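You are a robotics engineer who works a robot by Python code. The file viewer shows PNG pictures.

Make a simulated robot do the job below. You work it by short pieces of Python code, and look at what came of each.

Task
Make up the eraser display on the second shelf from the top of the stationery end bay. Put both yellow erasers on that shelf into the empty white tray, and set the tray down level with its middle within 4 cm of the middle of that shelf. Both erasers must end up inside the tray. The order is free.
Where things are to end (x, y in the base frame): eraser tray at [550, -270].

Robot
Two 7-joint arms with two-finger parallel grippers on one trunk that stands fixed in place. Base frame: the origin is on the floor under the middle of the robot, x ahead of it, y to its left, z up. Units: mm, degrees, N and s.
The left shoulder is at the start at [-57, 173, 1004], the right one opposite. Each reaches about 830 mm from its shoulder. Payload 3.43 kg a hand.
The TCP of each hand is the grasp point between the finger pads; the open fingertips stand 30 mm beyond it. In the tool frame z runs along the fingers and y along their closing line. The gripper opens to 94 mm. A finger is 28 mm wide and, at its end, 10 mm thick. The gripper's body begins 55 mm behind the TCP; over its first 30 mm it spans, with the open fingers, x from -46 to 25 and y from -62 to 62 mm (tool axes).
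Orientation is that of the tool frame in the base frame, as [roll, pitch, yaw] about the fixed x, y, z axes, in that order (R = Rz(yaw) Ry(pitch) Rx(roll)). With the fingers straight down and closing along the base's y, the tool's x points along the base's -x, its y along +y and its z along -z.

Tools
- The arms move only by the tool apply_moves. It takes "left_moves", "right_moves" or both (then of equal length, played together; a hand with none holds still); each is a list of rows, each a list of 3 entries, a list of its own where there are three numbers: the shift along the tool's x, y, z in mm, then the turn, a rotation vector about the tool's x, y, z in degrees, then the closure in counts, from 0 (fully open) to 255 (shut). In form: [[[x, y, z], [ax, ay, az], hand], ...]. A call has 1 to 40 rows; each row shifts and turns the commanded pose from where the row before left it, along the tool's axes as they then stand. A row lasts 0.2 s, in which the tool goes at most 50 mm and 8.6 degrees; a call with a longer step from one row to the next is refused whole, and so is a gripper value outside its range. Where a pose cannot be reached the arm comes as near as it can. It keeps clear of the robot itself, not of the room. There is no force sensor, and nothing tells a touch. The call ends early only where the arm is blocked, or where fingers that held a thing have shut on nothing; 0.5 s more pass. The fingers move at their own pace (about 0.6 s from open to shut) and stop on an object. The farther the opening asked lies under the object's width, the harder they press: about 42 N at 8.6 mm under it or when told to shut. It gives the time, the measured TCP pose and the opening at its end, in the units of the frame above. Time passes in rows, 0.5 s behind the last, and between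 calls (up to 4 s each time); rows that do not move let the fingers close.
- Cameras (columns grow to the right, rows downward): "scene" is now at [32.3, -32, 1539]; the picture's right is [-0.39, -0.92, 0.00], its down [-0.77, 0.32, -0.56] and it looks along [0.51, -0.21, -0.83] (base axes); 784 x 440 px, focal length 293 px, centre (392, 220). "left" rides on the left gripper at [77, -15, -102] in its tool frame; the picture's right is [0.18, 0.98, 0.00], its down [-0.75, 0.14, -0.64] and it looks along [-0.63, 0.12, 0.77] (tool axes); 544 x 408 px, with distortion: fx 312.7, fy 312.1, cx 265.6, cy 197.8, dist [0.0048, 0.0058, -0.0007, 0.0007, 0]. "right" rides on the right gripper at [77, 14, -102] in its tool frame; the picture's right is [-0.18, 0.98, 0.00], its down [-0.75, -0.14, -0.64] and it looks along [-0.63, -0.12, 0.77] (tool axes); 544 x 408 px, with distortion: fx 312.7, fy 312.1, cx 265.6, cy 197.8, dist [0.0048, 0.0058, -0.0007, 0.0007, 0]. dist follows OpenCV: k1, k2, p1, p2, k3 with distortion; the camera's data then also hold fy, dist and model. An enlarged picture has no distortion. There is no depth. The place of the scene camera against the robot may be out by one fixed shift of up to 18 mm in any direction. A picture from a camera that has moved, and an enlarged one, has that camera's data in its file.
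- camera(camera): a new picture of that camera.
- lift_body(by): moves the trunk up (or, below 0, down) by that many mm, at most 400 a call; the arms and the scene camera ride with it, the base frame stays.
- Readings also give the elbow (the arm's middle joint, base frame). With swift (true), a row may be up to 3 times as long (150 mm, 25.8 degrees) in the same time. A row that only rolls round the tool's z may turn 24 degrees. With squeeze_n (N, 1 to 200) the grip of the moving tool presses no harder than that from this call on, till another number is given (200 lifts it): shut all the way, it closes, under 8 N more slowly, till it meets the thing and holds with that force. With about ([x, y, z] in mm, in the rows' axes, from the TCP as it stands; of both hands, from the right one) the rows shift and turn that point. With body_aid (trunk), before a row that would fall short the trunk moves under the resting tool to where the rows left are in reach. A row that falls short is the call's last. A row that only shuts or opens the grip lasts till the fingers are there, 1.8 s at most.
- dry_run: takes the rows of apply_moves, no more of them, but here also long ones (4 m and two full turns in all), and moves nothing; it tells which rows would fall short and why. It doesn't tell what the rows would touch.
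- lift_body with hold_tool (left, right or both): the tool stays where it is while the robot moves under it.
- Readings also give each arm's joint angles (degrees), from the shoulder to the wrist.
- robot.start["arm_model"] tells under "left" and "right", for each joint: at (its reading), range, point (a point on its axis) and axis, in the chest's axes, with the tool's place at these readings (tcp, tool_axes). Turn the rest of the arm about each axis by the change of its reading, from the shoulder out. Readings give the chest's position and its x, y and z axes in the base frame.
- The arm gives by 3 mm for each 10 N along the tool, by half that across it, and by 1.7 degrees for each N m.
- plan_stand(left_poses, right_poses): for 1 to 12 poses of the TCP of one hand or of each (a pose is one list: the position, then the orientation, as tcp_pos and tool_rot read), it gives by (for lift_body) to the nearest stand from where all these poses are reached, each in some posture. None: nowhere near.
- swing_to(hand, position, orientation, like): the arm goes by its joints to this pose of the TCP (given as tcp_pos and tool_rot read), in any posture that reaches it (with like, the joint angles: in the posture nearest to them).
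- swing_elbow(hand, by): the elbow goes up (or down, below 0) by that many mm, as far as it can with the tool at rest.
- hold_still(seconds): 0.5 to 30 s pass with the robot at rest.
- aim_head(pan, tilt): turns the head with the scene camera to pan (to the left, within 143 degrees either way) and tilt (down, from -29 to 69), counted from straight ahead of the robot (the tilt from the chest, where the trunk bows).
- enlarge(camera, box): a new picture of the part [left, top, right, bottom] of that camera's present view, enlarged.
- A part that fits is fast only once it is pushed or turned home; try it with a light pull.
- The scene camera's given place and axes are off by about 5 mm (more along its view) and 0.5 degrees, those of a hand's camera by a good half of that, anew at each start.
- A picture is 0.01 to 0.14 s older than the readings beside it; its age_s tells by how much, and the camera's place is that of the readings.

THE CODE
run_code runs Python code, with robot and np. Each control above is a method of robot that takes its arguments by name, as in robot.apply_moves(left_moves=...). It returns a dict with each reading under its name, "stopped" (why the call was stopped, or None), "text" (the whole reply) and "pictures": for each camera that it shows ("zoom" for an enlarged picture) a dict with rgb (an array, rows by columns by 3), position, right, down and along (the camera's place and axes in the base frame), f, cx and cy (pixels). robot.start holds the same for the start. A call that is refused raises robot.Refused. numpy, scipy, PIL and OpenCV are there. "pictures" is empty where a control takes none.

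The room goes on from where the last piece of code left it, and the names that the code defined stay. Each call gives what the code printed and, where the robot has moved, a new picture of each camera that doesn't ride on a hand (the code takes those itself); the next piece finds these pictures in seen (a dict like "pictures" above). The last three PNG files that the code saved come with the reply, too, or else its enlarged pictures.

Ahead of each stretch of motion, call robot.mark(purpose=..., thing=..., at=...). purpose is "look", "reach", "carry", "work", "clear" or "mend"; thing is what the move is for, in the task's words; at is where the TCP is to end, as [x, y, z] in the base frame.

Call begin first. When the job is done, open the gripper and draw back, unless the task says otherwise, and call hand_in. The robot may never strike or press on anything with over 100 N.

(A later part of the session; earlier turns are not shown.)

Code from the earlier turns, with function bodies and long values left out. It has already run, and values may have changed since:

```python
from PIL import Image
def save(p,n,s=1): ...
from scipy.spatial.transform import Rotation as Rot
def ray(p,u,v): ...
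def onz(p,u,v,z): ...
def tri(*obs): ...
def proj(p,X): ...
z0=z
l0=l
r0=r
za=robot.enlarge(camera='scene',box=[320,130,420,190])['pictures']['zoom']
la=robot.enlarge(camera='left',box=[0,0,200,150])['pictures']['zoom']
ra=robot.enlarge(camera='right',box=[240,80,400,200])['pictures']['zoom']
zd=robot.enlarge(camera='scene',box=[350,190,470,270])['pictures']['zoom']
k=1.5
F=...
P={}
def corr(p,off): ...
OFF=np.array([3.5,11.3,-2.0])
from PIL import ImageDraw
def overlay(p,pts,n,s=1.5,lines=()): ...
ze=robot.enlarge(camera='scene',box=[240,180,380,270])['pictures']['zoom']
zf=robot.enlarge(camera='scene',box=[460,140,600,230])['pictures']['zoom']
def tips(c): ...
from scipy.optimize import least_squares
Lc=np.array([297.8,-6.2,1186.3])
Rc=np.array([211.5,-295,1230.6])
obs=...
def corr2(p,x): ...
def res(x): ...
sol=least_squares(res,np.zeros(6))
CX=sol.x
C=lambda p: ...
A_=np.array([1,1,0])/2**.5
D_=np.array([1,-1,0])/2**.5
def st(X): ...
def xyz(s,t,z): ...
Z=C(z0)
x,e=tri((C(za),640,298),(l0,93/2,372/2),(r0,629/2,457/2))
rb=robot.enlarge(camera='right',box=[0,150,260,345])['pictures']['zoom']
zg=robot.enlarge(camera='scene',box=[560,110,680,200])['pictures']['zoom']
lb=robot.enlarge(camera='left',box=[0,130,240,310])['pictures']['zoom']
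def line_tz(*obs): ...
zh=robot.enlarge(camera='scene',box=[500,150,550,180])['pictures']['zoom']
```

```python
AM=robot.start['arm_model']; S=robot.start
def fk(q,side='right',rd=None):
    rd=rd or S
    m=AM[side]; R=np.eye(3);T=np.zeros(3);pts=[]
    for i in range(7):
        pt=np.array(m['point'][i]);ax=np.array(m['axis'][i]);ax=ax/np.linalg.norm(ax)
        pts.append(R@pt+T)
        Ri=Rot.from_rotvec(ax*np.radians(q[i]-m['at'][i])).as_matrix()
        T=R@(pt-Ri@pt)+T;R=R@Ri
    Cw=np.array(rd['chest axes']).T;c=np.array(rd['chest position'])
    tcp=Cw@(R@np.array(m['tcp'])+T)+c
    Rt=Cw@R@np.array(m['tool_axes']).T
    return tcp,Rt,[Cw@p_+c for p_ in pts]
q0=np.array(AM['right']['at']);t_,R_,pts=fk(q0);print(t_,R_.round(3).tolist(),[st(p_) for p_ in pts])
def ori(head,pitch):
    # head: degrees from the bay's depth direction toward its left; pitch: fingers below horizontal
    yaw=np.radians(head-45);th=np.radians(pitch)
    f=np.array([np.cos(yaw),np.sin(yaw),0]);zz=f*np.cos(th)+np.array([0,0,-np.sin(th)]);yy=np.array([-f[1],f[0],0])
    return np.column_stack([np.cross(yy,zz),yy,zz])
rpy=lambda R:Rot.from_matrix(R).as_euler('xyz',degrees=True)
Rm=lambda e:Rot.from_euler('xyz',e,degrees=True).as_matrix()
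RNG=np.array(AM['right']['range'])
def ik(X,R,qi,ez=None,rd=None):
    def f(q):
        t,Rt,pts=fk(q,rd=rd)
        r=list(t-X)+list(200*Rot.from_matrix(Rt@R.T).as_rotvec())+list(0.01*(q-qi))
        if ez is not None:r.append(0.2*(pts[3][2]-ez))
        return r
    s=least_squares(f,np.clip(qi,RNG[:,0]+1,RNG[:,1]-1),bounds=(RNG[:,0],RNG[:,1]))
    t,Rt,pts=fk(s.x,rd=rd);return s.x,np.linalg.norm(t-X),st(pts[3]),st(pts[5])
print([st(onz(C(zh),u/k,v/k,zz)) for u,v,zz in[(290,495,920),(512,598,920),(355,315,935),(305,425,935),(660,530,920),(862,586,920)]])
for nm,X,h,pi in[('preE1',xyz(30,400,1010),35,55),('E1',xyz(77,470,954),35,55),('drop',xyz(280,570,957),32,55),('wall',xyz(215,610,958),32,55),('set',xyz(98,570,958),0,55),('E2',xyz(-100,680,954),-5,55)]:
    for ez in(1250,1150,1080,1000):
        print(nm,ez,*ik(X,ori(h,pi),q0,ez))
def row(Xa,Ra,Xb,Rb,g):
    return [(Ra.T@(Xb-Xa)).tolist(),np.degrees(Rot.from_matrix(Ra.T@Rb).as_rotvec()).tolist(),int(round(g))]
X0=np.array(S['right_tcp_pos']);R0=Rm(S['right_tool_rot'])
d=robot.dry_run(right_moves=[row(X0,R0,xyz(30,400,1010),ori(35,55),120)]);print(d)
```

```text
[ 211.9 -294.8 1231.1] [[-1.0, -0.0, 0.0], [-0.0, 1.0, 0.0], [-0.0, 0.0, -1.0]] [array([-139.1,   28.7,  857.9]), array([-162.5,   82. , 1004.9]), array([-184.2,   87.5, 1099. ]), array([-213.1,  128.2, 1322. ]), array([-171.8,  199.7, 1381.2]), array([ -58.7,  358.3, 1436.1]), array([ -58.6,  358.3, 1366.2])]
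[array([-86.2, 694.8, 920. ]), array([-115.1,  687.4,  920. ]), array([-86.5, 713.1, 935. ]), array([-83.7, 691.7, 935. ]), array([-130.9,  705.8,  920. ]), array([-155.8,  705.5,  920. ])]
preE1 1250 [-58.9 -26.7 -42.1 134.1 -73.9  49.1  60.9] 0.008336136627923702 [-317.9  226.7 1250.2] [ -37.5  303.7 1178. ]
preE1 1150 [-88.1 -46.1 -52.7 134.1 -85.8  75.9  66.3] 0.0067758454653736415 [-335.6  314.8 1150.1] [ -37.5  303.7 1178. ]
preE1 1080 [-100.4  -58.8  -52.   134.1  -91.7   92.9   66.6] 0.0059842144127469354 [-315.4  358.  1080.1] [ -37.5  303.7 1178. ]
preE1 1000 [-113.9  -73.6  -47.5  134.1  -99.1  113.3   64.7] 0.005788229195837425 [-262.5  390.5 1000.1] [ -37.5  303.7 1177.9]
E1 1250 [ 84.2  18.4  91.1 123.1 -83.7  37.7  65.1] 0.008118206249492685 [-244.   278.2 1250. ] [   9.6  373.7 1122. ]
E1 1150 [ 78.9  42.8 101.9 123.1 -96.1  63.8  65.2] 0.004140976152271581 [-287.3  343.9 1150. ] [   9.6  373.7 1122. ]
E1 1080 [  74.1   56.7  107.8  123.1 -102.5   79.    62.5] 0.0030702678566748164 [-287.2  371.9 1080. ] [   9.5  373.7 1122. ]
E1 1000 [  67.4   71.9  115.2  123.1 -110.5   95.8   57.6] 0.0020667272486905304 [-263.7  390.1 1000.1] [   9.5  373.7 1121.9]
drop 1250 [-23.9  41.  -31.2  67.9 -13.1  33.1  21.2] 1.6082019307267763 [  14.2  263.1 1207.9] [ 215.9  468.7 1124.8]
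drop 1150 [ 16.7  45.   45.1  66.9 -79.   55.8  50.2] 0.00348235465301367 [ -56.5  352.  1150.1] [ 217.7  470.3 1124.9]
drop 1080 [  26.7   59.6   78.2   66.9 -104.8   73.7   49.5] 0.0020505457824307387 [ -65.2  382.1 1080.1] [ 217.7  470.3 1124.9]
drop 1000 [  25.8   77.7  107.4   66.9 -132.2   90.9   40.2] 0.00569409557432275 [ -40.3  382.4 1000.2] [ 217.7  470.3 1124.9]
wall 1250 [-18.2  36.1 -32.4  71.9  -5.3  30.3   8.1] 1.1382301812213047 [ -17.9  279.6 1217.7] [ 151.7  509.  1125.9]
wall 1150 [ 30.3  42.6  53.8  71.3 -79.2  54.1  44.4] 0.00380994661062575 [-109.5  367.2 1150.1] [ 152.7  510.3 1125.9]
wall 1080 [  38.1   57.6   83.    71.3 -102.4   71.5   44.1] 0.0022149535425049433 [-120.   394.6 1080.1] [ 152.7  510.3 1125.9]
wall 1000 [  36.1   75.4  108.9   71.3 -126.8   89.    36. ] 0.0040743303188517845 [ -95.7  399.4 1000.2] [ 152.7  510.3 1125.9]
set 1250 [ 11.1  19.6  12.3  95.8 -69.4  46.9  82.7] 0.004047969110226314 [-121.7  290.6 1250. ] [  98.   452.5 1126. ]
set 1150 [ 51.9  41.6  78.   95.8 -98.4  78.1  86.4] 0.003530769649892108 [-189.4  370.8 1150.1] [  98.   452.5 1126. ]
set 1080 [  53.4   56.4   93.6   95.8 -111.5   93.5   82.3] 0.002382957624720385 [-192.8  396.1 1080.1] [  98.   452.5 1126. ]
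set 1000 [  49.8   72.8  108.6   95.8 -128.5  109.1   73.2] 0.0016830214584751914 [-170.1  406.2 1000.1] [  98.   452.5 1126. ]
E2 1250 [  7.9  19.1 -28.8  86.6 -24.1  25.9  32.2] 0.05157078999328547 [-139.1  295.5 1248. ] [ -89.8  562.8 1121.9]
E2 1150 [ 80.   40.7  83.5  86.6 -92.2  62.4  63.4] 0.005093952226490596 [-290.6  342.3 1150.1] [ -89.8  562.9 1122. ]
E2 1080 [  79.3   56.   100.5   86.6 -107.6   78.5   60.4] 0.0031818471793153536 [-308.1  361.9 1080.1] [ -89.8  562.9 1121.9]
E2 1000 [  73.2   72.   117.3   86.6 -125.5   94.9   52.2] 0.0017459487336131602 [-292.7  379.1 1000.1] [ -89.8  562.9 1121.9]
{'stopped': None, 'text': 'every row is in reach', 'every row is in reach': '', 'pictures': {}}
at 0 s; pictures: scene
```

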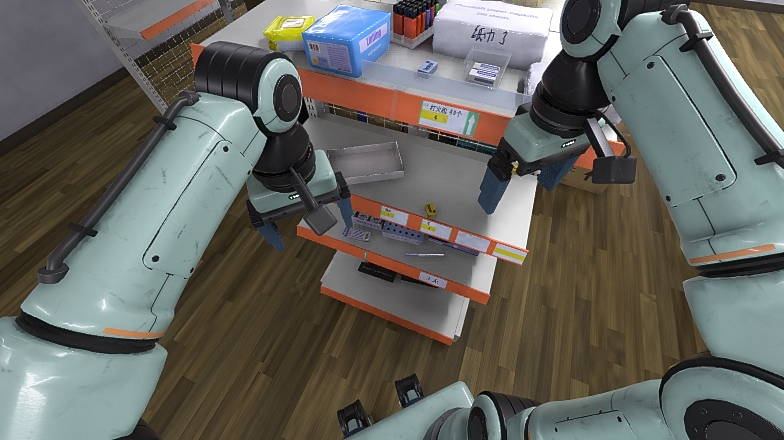

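```python
from scipy.interpolate import PchipInterpolator
def cnt(gap): return float(np.clip(255*(1-gap/94.),0,255))
def path(W,v=35,w=6.5,nmin=3):
    # W: waypoints [s,t,z,head,pitch,gap]; smooth curve, eased ends
    W=np.array(W,float)
    seg=[max(np.linalg.norm(b[:3]-a[:3])/v,np.linalg.norm(b[3:5]-a[3:5])/w,0.3) for a,b in zip(W,W[1:])]
    u=np.r_[0,np.cumsum(seg)];f=PchipInterpolator(u,W)
    n=max(nmin,int(np.ceil(u[-1]+2)))
    sp=np.minimum(1,np.minimum(np.arange(n)+1,n-np.arange(n))/3.)
    uu=np.r_[0,np.cumsum(sp)]/sp.sum()*u[-1]
    return f(uu)
def pose(w): return xyz(*w[:3]),ori(w[3],w[4])
def rows(Pp): return [row(*pose(a),*pose(b),cnt(b[5])) for a,b in zip(Pp,Pp[1:])]
def sim(Pp,q,rd=None,show=True):
    for w in Pp[1:]:
        q,e,el,wr=ik(*pose(w),q,rd=rd)
        X,R=pose(w)
        hb=np.array([st(X+R@np.array([a,b,c])) for a in(-46,25) for b in(-62,62) for c in(-55,-100)]+[st(X+R@np.array([a,b*(w[5]/2+10),30])) for a in(-14,14) for b in(-1,1)])
        if show: print(w,'q',q.round(0),'e%.1f'%e,'el',el.round(0),'wr',wr.round(0),'body tmax %.0f tip tmax %.0f zmax %.0f'%(hb[:8,1].max(),hb[8:,1].max(),hb[:,2].max()))
    return q
def show(rd):
    R=Rm(rd['right_tool_rot']);zz=st(R[:,2]);yy=st(R[:,1])
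    print('stopped',rd['stopped'],'clock',rd['clock'],'tcp',st(np.array(rd['right_tcp_pos'])),'head %.1f pitch %.1f ytilt %.1f'%(np.degrees(np.arctan2(-yy[1],yy[0])),np.degrees(np.arcsin(-zz[2])),np.degrees(np.arcsin(yy[2]))),'gap',rd['right_finger_gap'],'elbow',st(np.array(rd['right_elbow'])),'q',rd['right_joint angles'],'chest',rd['chest position'],rd['chest axes'][0])
print('lip',line_tz((la,0,205/k),(la,430/k,580/k),(ra,0,131/k),(ra,680/k,560/k),(C(zd),103/k,29/k),(C(zd),1170/k,370/k)))
cur=np.array([*st(X0),45,90,94])
P1=path([cur,[-30,355,1190,41,72,75],[20,385,1125,35,50,44]])
q1=sim(P1,q0)
print(robot.dry_run(right_moves=rows(P1))['text'])
rdl=dict(S);rdl['chest position']=np.array(S['chest position'])-[0,0,110]
P2=path([[20,385,1015,35,50,44],[80,474,954,35,50,44],[120,490,1010,34,50,44],[240,570,1000,32,50,44],[215,610,958,32,50,44],[98,570,958,0,50,44],[-100,680,954,-14,55,44]],v=60)
q2=sim(P2,q1,rdl)
```

```text
lip (array([455.5, 931.4]), array([-0.9, -0.8, -0.4, -0.4,  1.4,  1. ]))
[ -56.4  357.2 1226.8   44.6   88.1   92.2] q [ 28. -18.  24.  82. -12. 103.  -9.] e0.0 el [-216.  120. 1323.] wr [ -61.  352. 1432.] body tmax 432 tip tmax 407 zmax 1328
[ -50.8  356.  1218.8   43.8   84.2   88.5] q [ 28. -21.  23.  86. -10.  97.  -9.] e0.0 el [-221.  106. 1323.] wr [ -65.  341. 1423.] body tmax 428 tip tmax 406 zmax 1323
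[ -41.6  355.1 1205.8   42.5   78.5   82.5] q [ 27. -25.  22.  93.  -8.  88.  -8.] e0.0 el [-229.   86. 1323.] wr [ -69.  325. 1407.] body tmax 422 tip tmax 404 zmax 1313
[ -31.4  355.  1191.9   41.2   72.7   75.9] q [ 26. -28.  21. 100.  -7.  79.  -6.] e0.0 el [-235.   67. 1321.] wr [ -71.  309. 1388.] body tmax 417 tip tmax 403 zmax 1301
[ -20.2  357.  1176.9   39.8   67.    68.8] q [ 26. -31.  21. 106.  -7.  69.  -4.] e0.0 el [-240.   52. 1319.] wr [ -71.  295. 1366.] body tmax 413 tip tmax 404 zmax 1287
[  -7.9  363.4 1160.7   38.2   61.3   61.1] q [ 26. -33.  21. 113.  -6.  59.  -2.] e0.0 el [-242.   43. 1317.] wr [ -69.  286. 1341.] body tmax 413 tip tmax 409 zmax 1270
[   5.6  373.1 1143.4   36.7   55.7   52.8] q [ 27. -34.  22. 118.  -7.  48.   0.] e0.0 el [-240.   38. 1317.] wr [ -63.  280. 1313.] body tmax 416 tip tmax 418 zmax 1252
[  15.1  380.9 1131.2   35.6   51.9   47. ] q [ 28. -34.  23. 122.  -7.  40.   2.] e0.0 el [-235.   37. 1318.] wr [ -59.  278. 1293.] body tmax 419 tip tmax 424 zmax 1238
[  20.  385. 1125.   35.   50.   44.] q [ 29. -33.  24. 124.  -8.  36.   3.] e0.0 el [-232.   38. 1319.] wr [ -56.  277. 1282.] body tmax 420 tip tmax 428 zmax 1231
every row is in reach
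[ 28.6 404.2 993.   35.   50.   44. ] q [ 32. -29.  26. 124. -10.  31.   4.] e0.0 el [-221.   61. 1213.] wr [ -47.  296. 1150.] body tmax 440 tip tmax 447 zmax 1099
[ 46.6 437.4 966.   35.   50.   44. ] q [ 38. -21.  31. 122. -14.  25.   7.] e0.0 el [-202.  103. 1216.] wr [ -29.  329. 1123.] body tmax 473 tip tmax 480 zmax 1072
[ 75.8 471.1 954.1  35.   50.   44. ] q [ 46. -12.  41. 116. -24.  25.  17.] e0.0 el [-186.  151. 1211.] wr [   0.  363. 1111.] body tmax 507 tip tmax 514 zmax 1060
[107.  484.9 998.2  34.4  50.   44. ] q [ 47.  -8.  48. 104. -31.  36.  24.] e0.0 el [-184.  175. 1205.] wr [  33.  376. 1155.] body tmax 520 tip tmax 528 zmax 1104
[ 152.9  505.  1009.4   33.4   50.    44. ] q [ 35.   6.  50.  93. -50.  47.  39.] e0.0 el [-174.  237. 1179.] wr [  80.  395. 1166.] body tmax 539 tip tmax 548 zmax 1116
[ 214.3  538.6 1005.8   32.4   50.    44. ] q [ 20.  21.  45.  76. -63.  58.  43.] e0.0 el [-123.  294. 1137.] wr [ 144.  427. 1163.] body tmax 572 tip tmax 581 zmax 1112
[239.3 575.2 997.4  32.   50.   44. ] q [ 15.  31.  43.  62. -66.  61.  38.] e0.0 el [ -87.  316. 1106.] wr [ 169.  463. 1154.] body tmax 608 tip tmax 618 zmax 1104
[214.1 610.  958.   32.   50.   44. ] q [ 21.  32.  43.  65. -65.  55.  36.] e0.0 el [-103.  330. 1095.] wr [ 144.  498. 1115.] body tmax 643 tip tmax 652 zmax 1064
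[192.8 605.7 958.   29.3  50.   44. ] q [ 24.  28.  43.  70. -64.  53.  40.] e0.0 el [-120.  322. 1108.] wr [ 128.  491. 1115.] body tmax 636 tip tmax 648 zmax 1064
[172.8 596.  958.   23.   50.   44. ] q [ 24.  24.  41.  76. -66.  53.  49.] e0.0 el [-129.  310. 1123.] wr [ 121.  475. 1115.] body tmax 620 tip tmax 636 zmax 1064
[152.2 584.4 958.   14.8  50.   44. ] q [ 23.  21.  38.  81. -69.  56.  60.] e0.0 el [-135.  298. 1136.] wr [ 118.  457. 1115.] body tmax 600 tip tmax 622 zmax 1064
[128.7 574.6 958.    6.7  50.   44. ] q [ 23.  18.  37.  85. -70.  59.  70.] e0.0 el [-140.  287. 1145.] wr [ 113.  444. 1115.] body tmax 582 tip tmax 608 zmax 1064
[100.4 570.  958.    0.4  50.   44. ] q [ 24.  15.  35.  88. -70.  61.  75.] e0.0 el [-150.  276. 1154.] wr [ 100.  438. 1115.] body tmax 570 tip tmax 600 zmax 1064
[ 63.3 578.2 957.7  -4.   50.4  44. ] q [ 27.  11.  34.  90. -68.  59.  76.] e0.0 el [-162.  266. 1162.] wr [  72.  448. 1116.] body tmax 583 tip tmax 610 zmax 1064
[ 15.9 602.4 956.8  -7.9  51.5  44. ] q [ 32.  10.  32.  89. -63.  57.  71.] e0.0 el [-172.  263. 1164.] wr [  33.  476. 1117.] body tmax 613 tip tmax 636 zmax 1064
[-39.4 638.  955.5 -11.3  53.2  44. ] q [ 39.  11.  29.  83. -57.  55.  62.] e0.0 el [-182.  271. 1158.] wr [ -15.  518. 1120.] body tmax 654 tip tmax 673 zmax 1063
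[-79.4 665.6 954.5 -13.2  54.4  44. ] q [ 43.  13.  29.  77. -53.  55.  55.] e0.0 el [-188.  283. 1148.] wr [ -52.  549. 1121.] body tmax 685 tip tmax 701 zmax 1063
[-100.  680.  954.  -14.   55.   44.] q [ 45.  15.  28.  72. -50.  55.  51.] e0.0 el [-191.  292. 1141.] wr [ -72.  566. 1122.] body tmax 701 tip tmax 716 zmax 1062
at 0 s; pictures: scene
```

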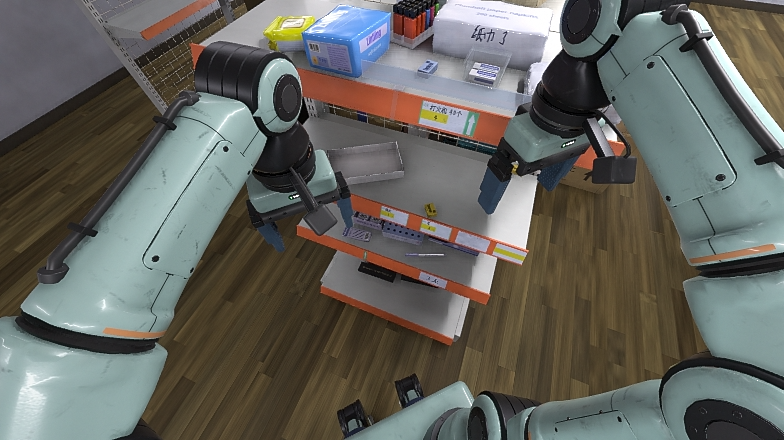

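```python
def go(W,**kw):
    global cur,rd
    pk={a:kw.pop(a) for a in('v','w','nmin') if a in kw}
    Pp=path([cur]+W,**pk)
    rd=robot.apply_moves(right_moves=rows(Pp),**kw); cur=Pp[-1].copy(); show(rd); return rd
robot.mark(purpose='reach',thing='first yellow eraser',at=xyz(80,474,954).tolist())
go([[-38,342,1190,41,72,75],[10,372,1125,35,48,44]])
```

```text
stopped None clock 2.4 tcp [   9.5  371.7 1125.5] head 34.8 pitch 48.1 ytilt -0.1 gap 43.6 elbow [-243.    18.8 1311.9] q [27.5, -37.3, 22.4, 127.2, -7.0, 34.8, 2.5] chest [-86.7, 0.6, 1009.2] [0.9899, 0.0, -0.1421]
at 2 s; pictures: scene
```

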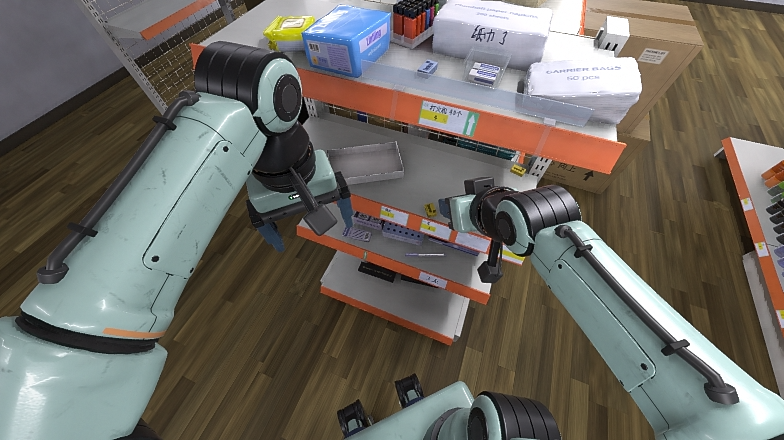

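```python
e2a=robot.enlarge(camera='scene',box=[490,145,560,185])['pictures']['zoom']; save(e2a,'e2a.png',1.5)
ha=robot.enlarge(camera='scene',box=[410,165,610,290])['pictures']['zoom']; save(ha,'ha.png',1.5)
r1=robot.camera(camera='right')['pictures']['right']; save(r1,'r1.png',2)
```

```text
at 2 s; pictures: e2a.png, ha.png, r1.png
```

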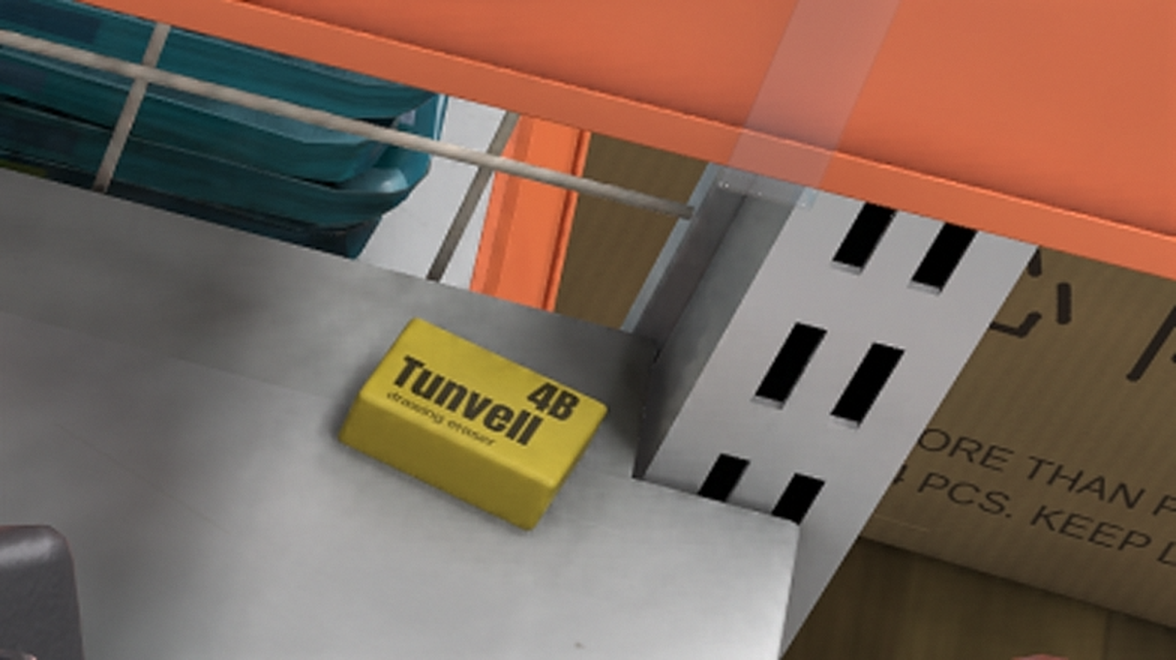

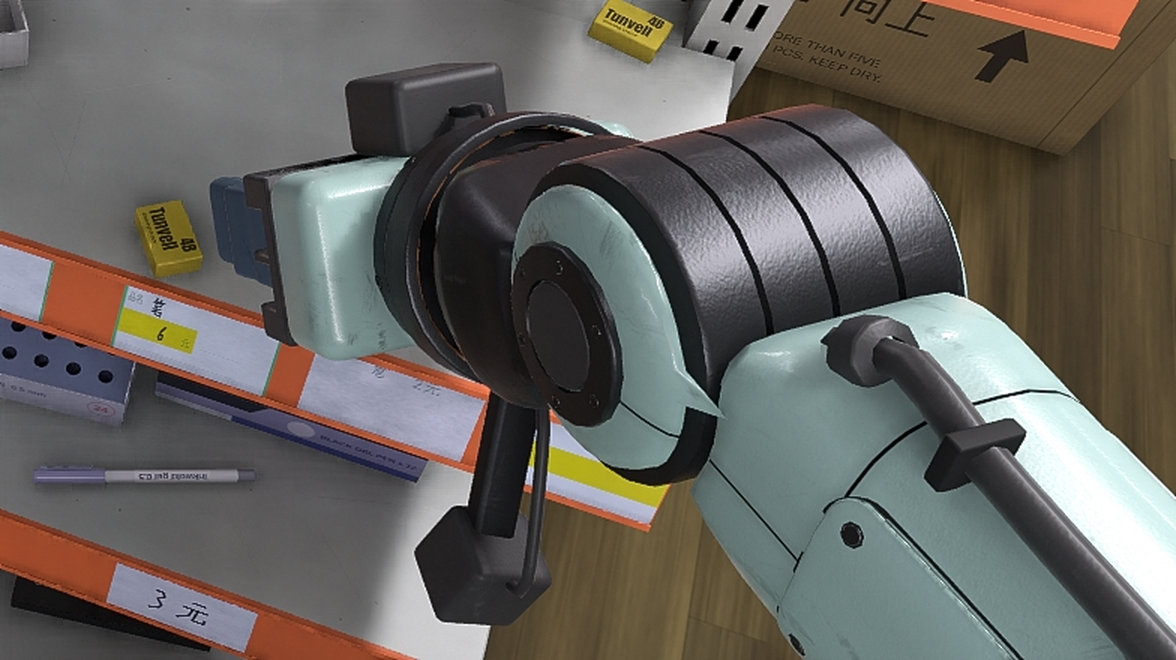

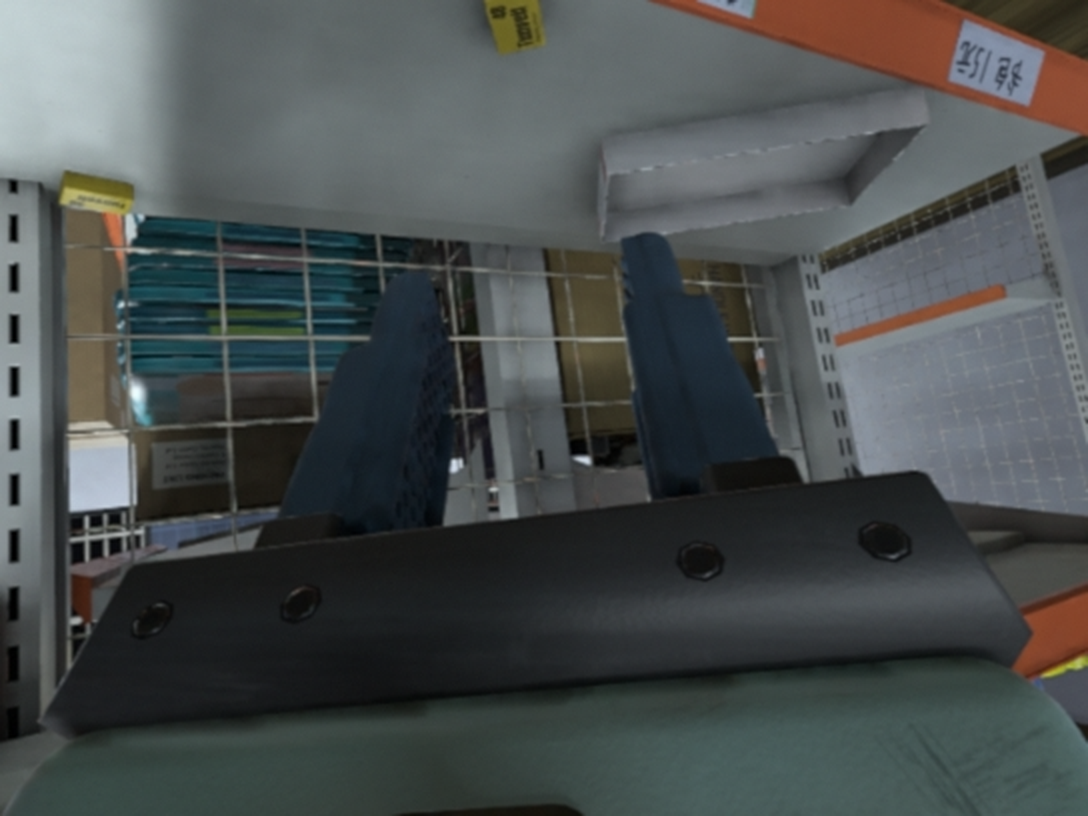

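```python
E=C(e2a)
print('top',[st(onz(E,u/k,v/k,935)) for u,v in[(414,317),(610,405),(553,489),(355,396)]])
print('bottom',[st(onz(E,u/k,v/k,920)) for u,v in[(337,440),(532,532)]])
print('post',[st(onz(E,u/k,v/k,920)) for u,v in[(635,477),(645,479),(797,522),(657,340)]])
r1a=robot.enlarge(camera='right',box=[0,65,100,140])['pictures']['zoom']; save(r1a,'r1a.png',2)
r1b=robot.enlarge(camera='right',box=[400,220,544,340])['pictures']['zoom']; save(r1b,'r1b.png',2)
rd=robot.lift_body(by=-110); show(rd); print(rd['text'])
r2=robot.camera(camera='right')['pictures']['right']; save(r2,'r2.png',2)
```

```text
top [array([-86.7, 713.6, 935. ]), array([-120.4,  705.1,  935. ]), array([-114.3,  682.5,  935. ]), array([-80.5, 691.6, 935. ])]
bottom [array([-81.5, 696.2, 920. ]), array([-115.5,  687.2,  920. ])]
post [array([-129.8,  706.1,  920. ]), array([-131.4,  706.2,  920. ]), array([-156.5,  705.6,  920. ]), array([-128.9,  739.8,  920. ])]
stopped None clock 4.3 tcp [  11.   372.7 1016.1] head 34.8 pitch 47.9 ytilt -0.1 gap 43.6 elbow [-257.5   28.3 1208.1] q [22.7, -35.0, 21.0, 124.8, -13.7, 33.8, 9.4] chest [-107.4, -0.8, 901.3] [0.9814, 0.0, -0.1922]
clock: 4.3
left_tcp_pos: [296.0, -5.9, 1076.5]
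left_tool_rot: [-180.0, 0.1, -179.9]
left_finger_gap: 93.8
left_joint angles: [-46.6, 20.6, 1.8, 62.1, -23.0, 103.7, 42.2]
left_elbow: [77.3, 172.5, 1179.6]
right_tcp_pos: [271.3, -255.8, 1016.1]
right_tool_rot: [-179.9, 42.1, 169.9]
right_finger_gap: 43.6
right_joint angles: [22.7, -35.0, 21.0, 124.8, -13.7, 33.8, 9.4]
right_elbow: [-162.1, -202.1, 1208.1]
trunk travel left (down, up): [-171.0, 164.0]
chest position: [-107.4, -0.8, 901.3]
chest axes: [[0.9814, 0.0, -0.1922], [0.0, 1.0, 0.0], [0.1922, 0.0, 0.9814]]
head pan, tilt: [-22.8, 56.2]
at 4 s; pictures: scene, r1a.png, r1b.png, r2.png
```

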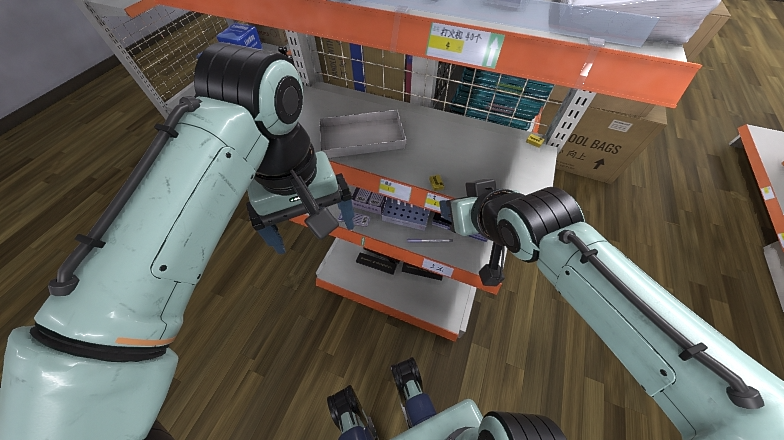

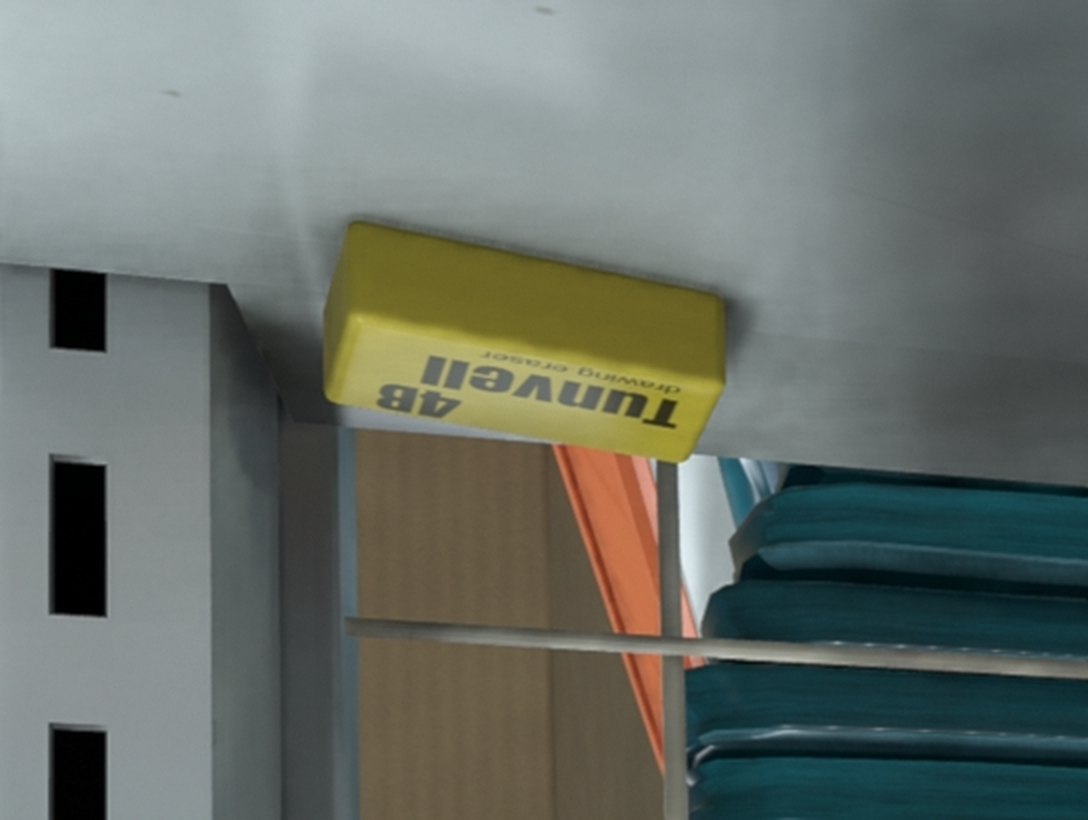

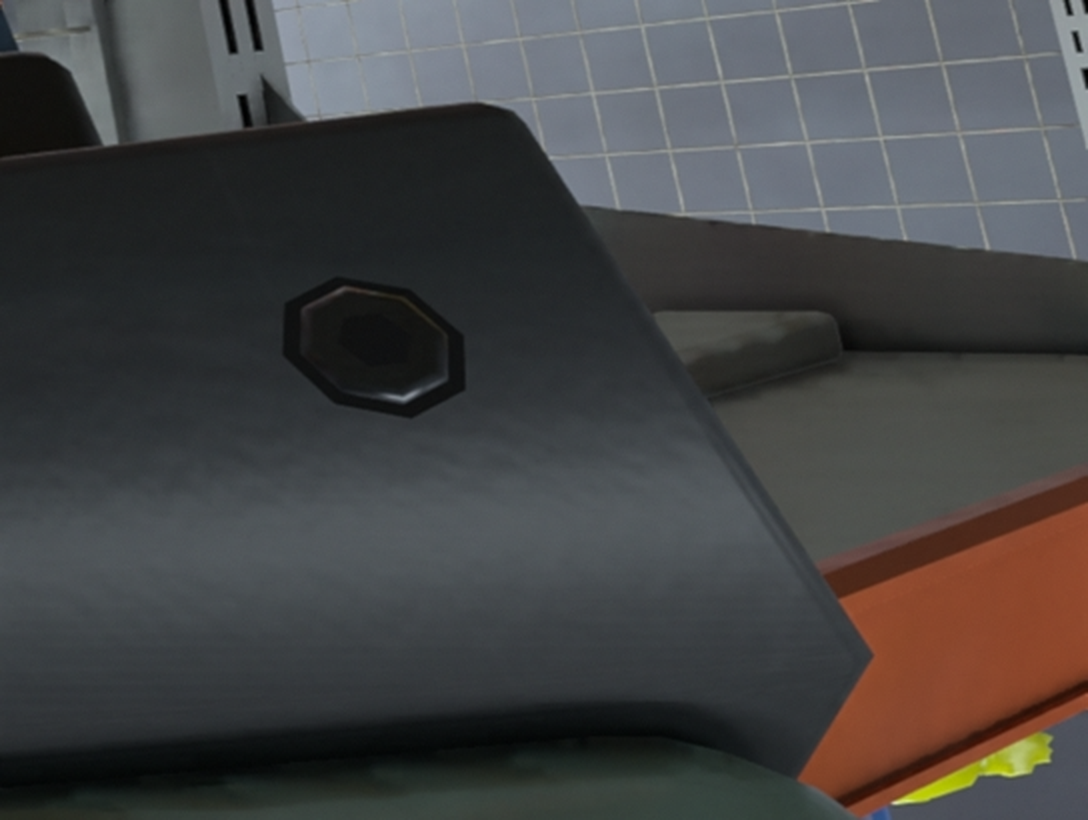

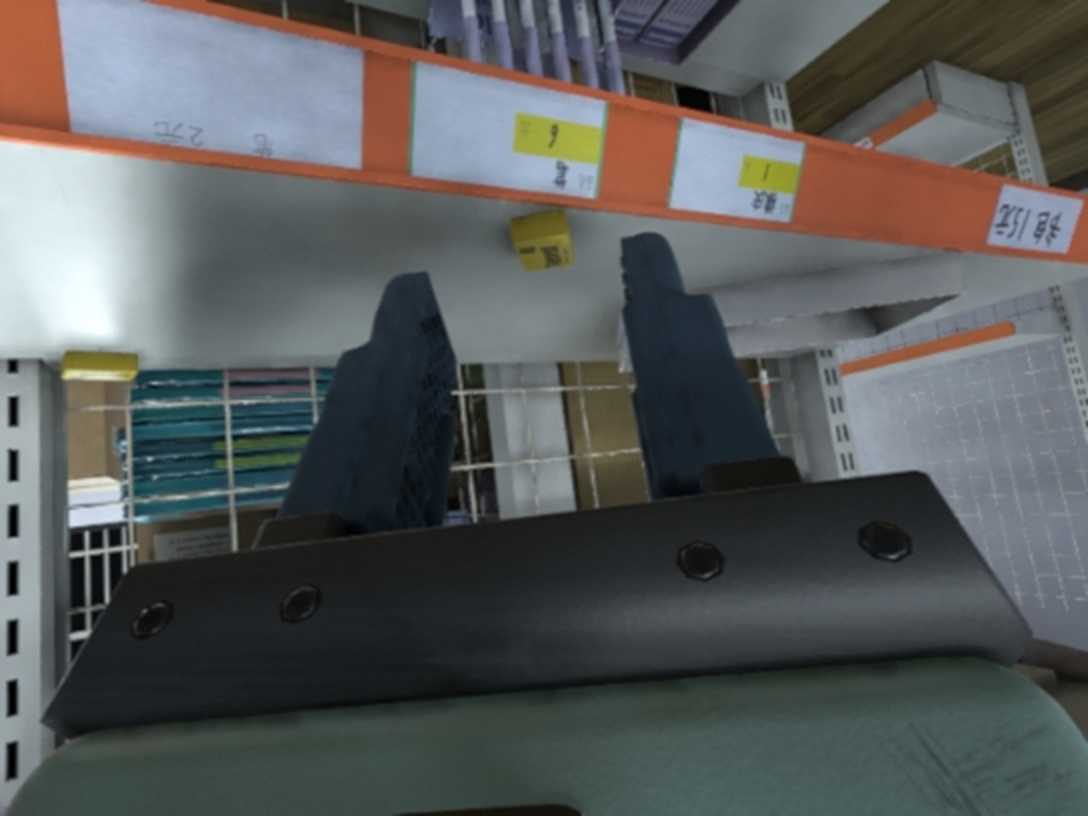

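```python
r2a=robot.enlarge(camera='right',box=[200,40,360,160])['pictures']['zoom']; save(r2a,'r2a.png',2)
r2b=robot.enlarge(camera='right',box=[0,145,100,220])['pictures']['zoom']; save(r2b,'r2b.png',2)
r2c=robot.enlarge(camera='right',box=[140,90,400,285])['pictures']['zoom']
def finger_lines(rd,gap=None):
    X=np.array(rd['right_tcp_pos']);R=Rm(rd['right_tool_rot']);g=(gap or rd['right_finger_gap'])/2;L=[]
    for sy in(-1,1):
        c=[X+R@np.array(a) for a in[(14,sy*g,-30),(14,sy*g,30),(-14,sy*g,30),(-14,sy*g,-30)]]
        L+=list(zip(c,c[1:]));L.append((c[1],X+R@np.array((14,sy*(g+10),30))))
    return L
overlay(r2c,[],'r2c.png',2,finger_lines(rd))
```

```text
at 4 s; pictures: r2a.png, r2b.png, r2c.png
```

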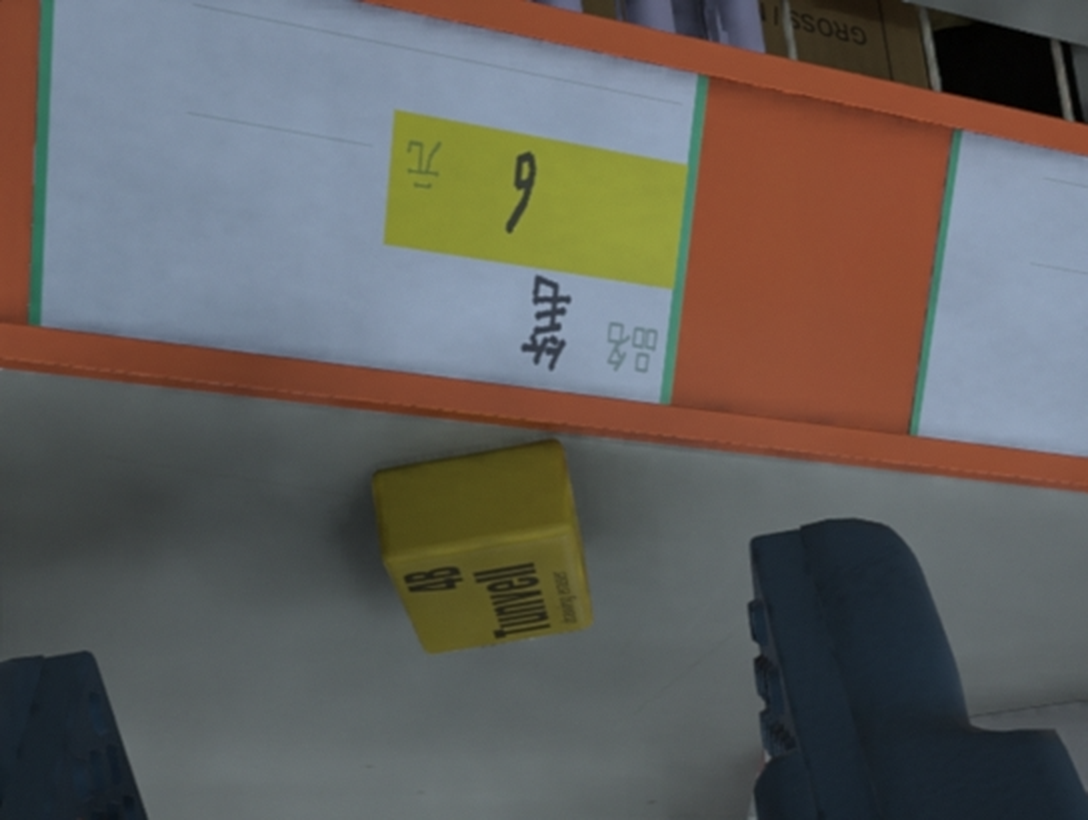

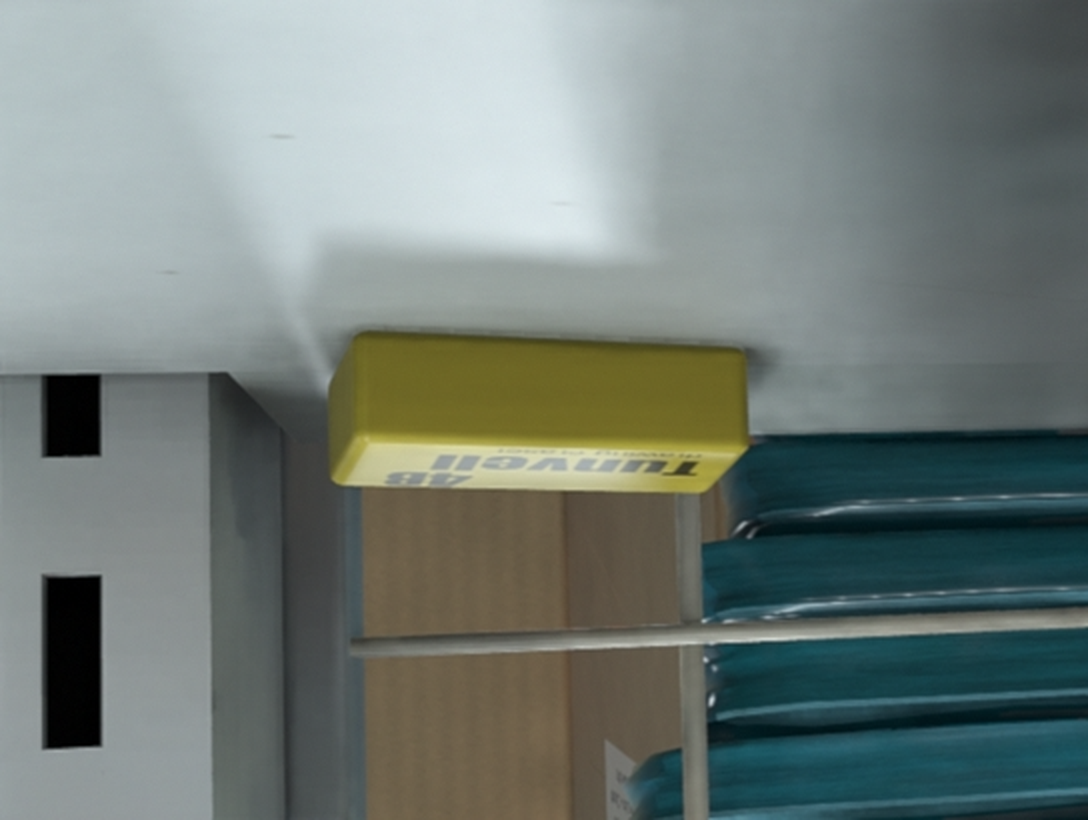

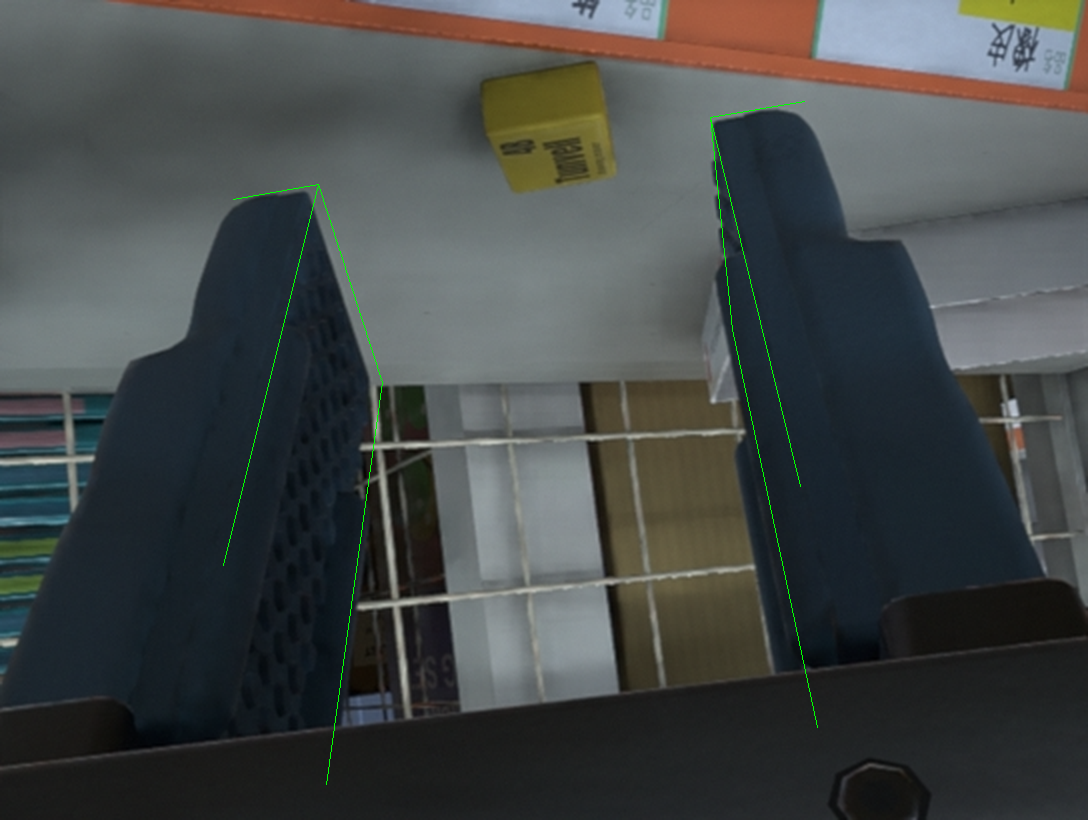

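```python
def T(*o):
    x,e=tri(*o);return st(x),e
print('y6',T((r2a,384/2,244/2),(ra,285/k,244/k),(la,61/k,158/k)))
print('E1 top far left',T((r2a,594/2,627/2),(ra,329/k,464/k)))
print('E1 top far right',T((r2a,427/2,655/2),(ra,256/k,464/k)))
print('E1 bot near left',T((r2a,560/2,439/2),(ra,336/k,346/k)))
print('E1 bot near right',T((r2a,373/2,472/2),(ra,259/k,347/k)))
print('lip',line_tz((r2a,0,369/2),(r2a,1088/2,492/2),(ra,0,131/k),(ra,680/k,560/k)))
print('E2 bot front right',T((r2b,357/2,330/2),(r1a,352/2,220/2),(E,532/k,532/k)))
print('E2 bot front left',T((r2b,747/2,348/2),(r1a,724/2,296/2),(E,337/k,440/k)))
print('E2 top back left',T((r2b,708/2,494/2),(r1a,686/2,464/2),(E,414/k,317/k)))
print('E2 top back right',T((r2b,332/2,485/2),(r1a,326/2,402/2),(E,610/k,405/k)))
print('post',T((r2b,209/2,373/2),(r1a,210/2,284/2),(E,645/k,479/k)), T((r2b,209/2,373/2),(r1a,210/2,284/2)))
o,d=ray(r1b,263/2,76/2);o=st(o);d=st(d);print('bracket bottom',o+d*(706-o[1])/d[1])
for uv in[(590,205),(1088,260)]:
    o,d=ray(r1b,uv[0]/2,uv[1]/2);o=st(o);d=st(d);print('bracket',o+d*(555-o[0])/d[0])
```

```text
y6 (array([ 56.5, 447.5, 912.9]), [2.7, 1.3, 2.2])
E1 top far left (array([ 99.6, 485.2, 941.5]), [0.3, 0.3])
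E1 top far right (array([ 81.3, 497.4, 941.8]), [0.6, 0.6])
E1 bot near left (array([ 80.5, 457.3, 930.6]), [0.8, 0.8])
E1 bot near right (array([ 62.2, 470. , 930.6]), [0.8, 0.8])
lip (array([456.4, 930.2]), array([-0.2,  0.2,  0. , -0. ]))
E2 bot front right (array([-115. ,  676.2,  931.5]), [1.1, 1.8, 1.8])
E2 bot front left (array([-81.9, 685.6, 931.2]), [1.2, 1.9, 2.1])
E2 top back left (array([-87.6, 705.8, 942.9]), [1.1, 1.8, 2.2])
E2 top back right (array([-120.7,  697.3,  942.8]), [1.1, 1.7, 1.9])
post (array([-130.7,  695.2,  931.1]), [1.1, 1.7, 1.7]) (array([-133.3,  704.6,  927.9]), [0.0, 0.0])
bracket bottom [ 560.4  706.  1161.8]
bracket [ 555.   612.8 1205.4]
bracket [ 555.   506.7 1222.4]
at 4 s; pictures: none, as the robot has not moved
```

```python
s2a=robot.enlarge(camera='scene',box=[370,160,470,220])['pictures']['zoom']; save(s2a,'s2a.png',1.5)
s2b=robot.enlarge(camera='scene',box=[305,100,425,168])['pictures']['zoom']; save(s2b,'s2b.png',1.5)
s2c=robot.enlarge(camera='scene',box=[505,118,575,158])['pictures']['zoom']; save(s2c,'s2c.png',1.5)
```

```text
at 4 s; pictures: s2a.png, s2b.png, s2c.png
```

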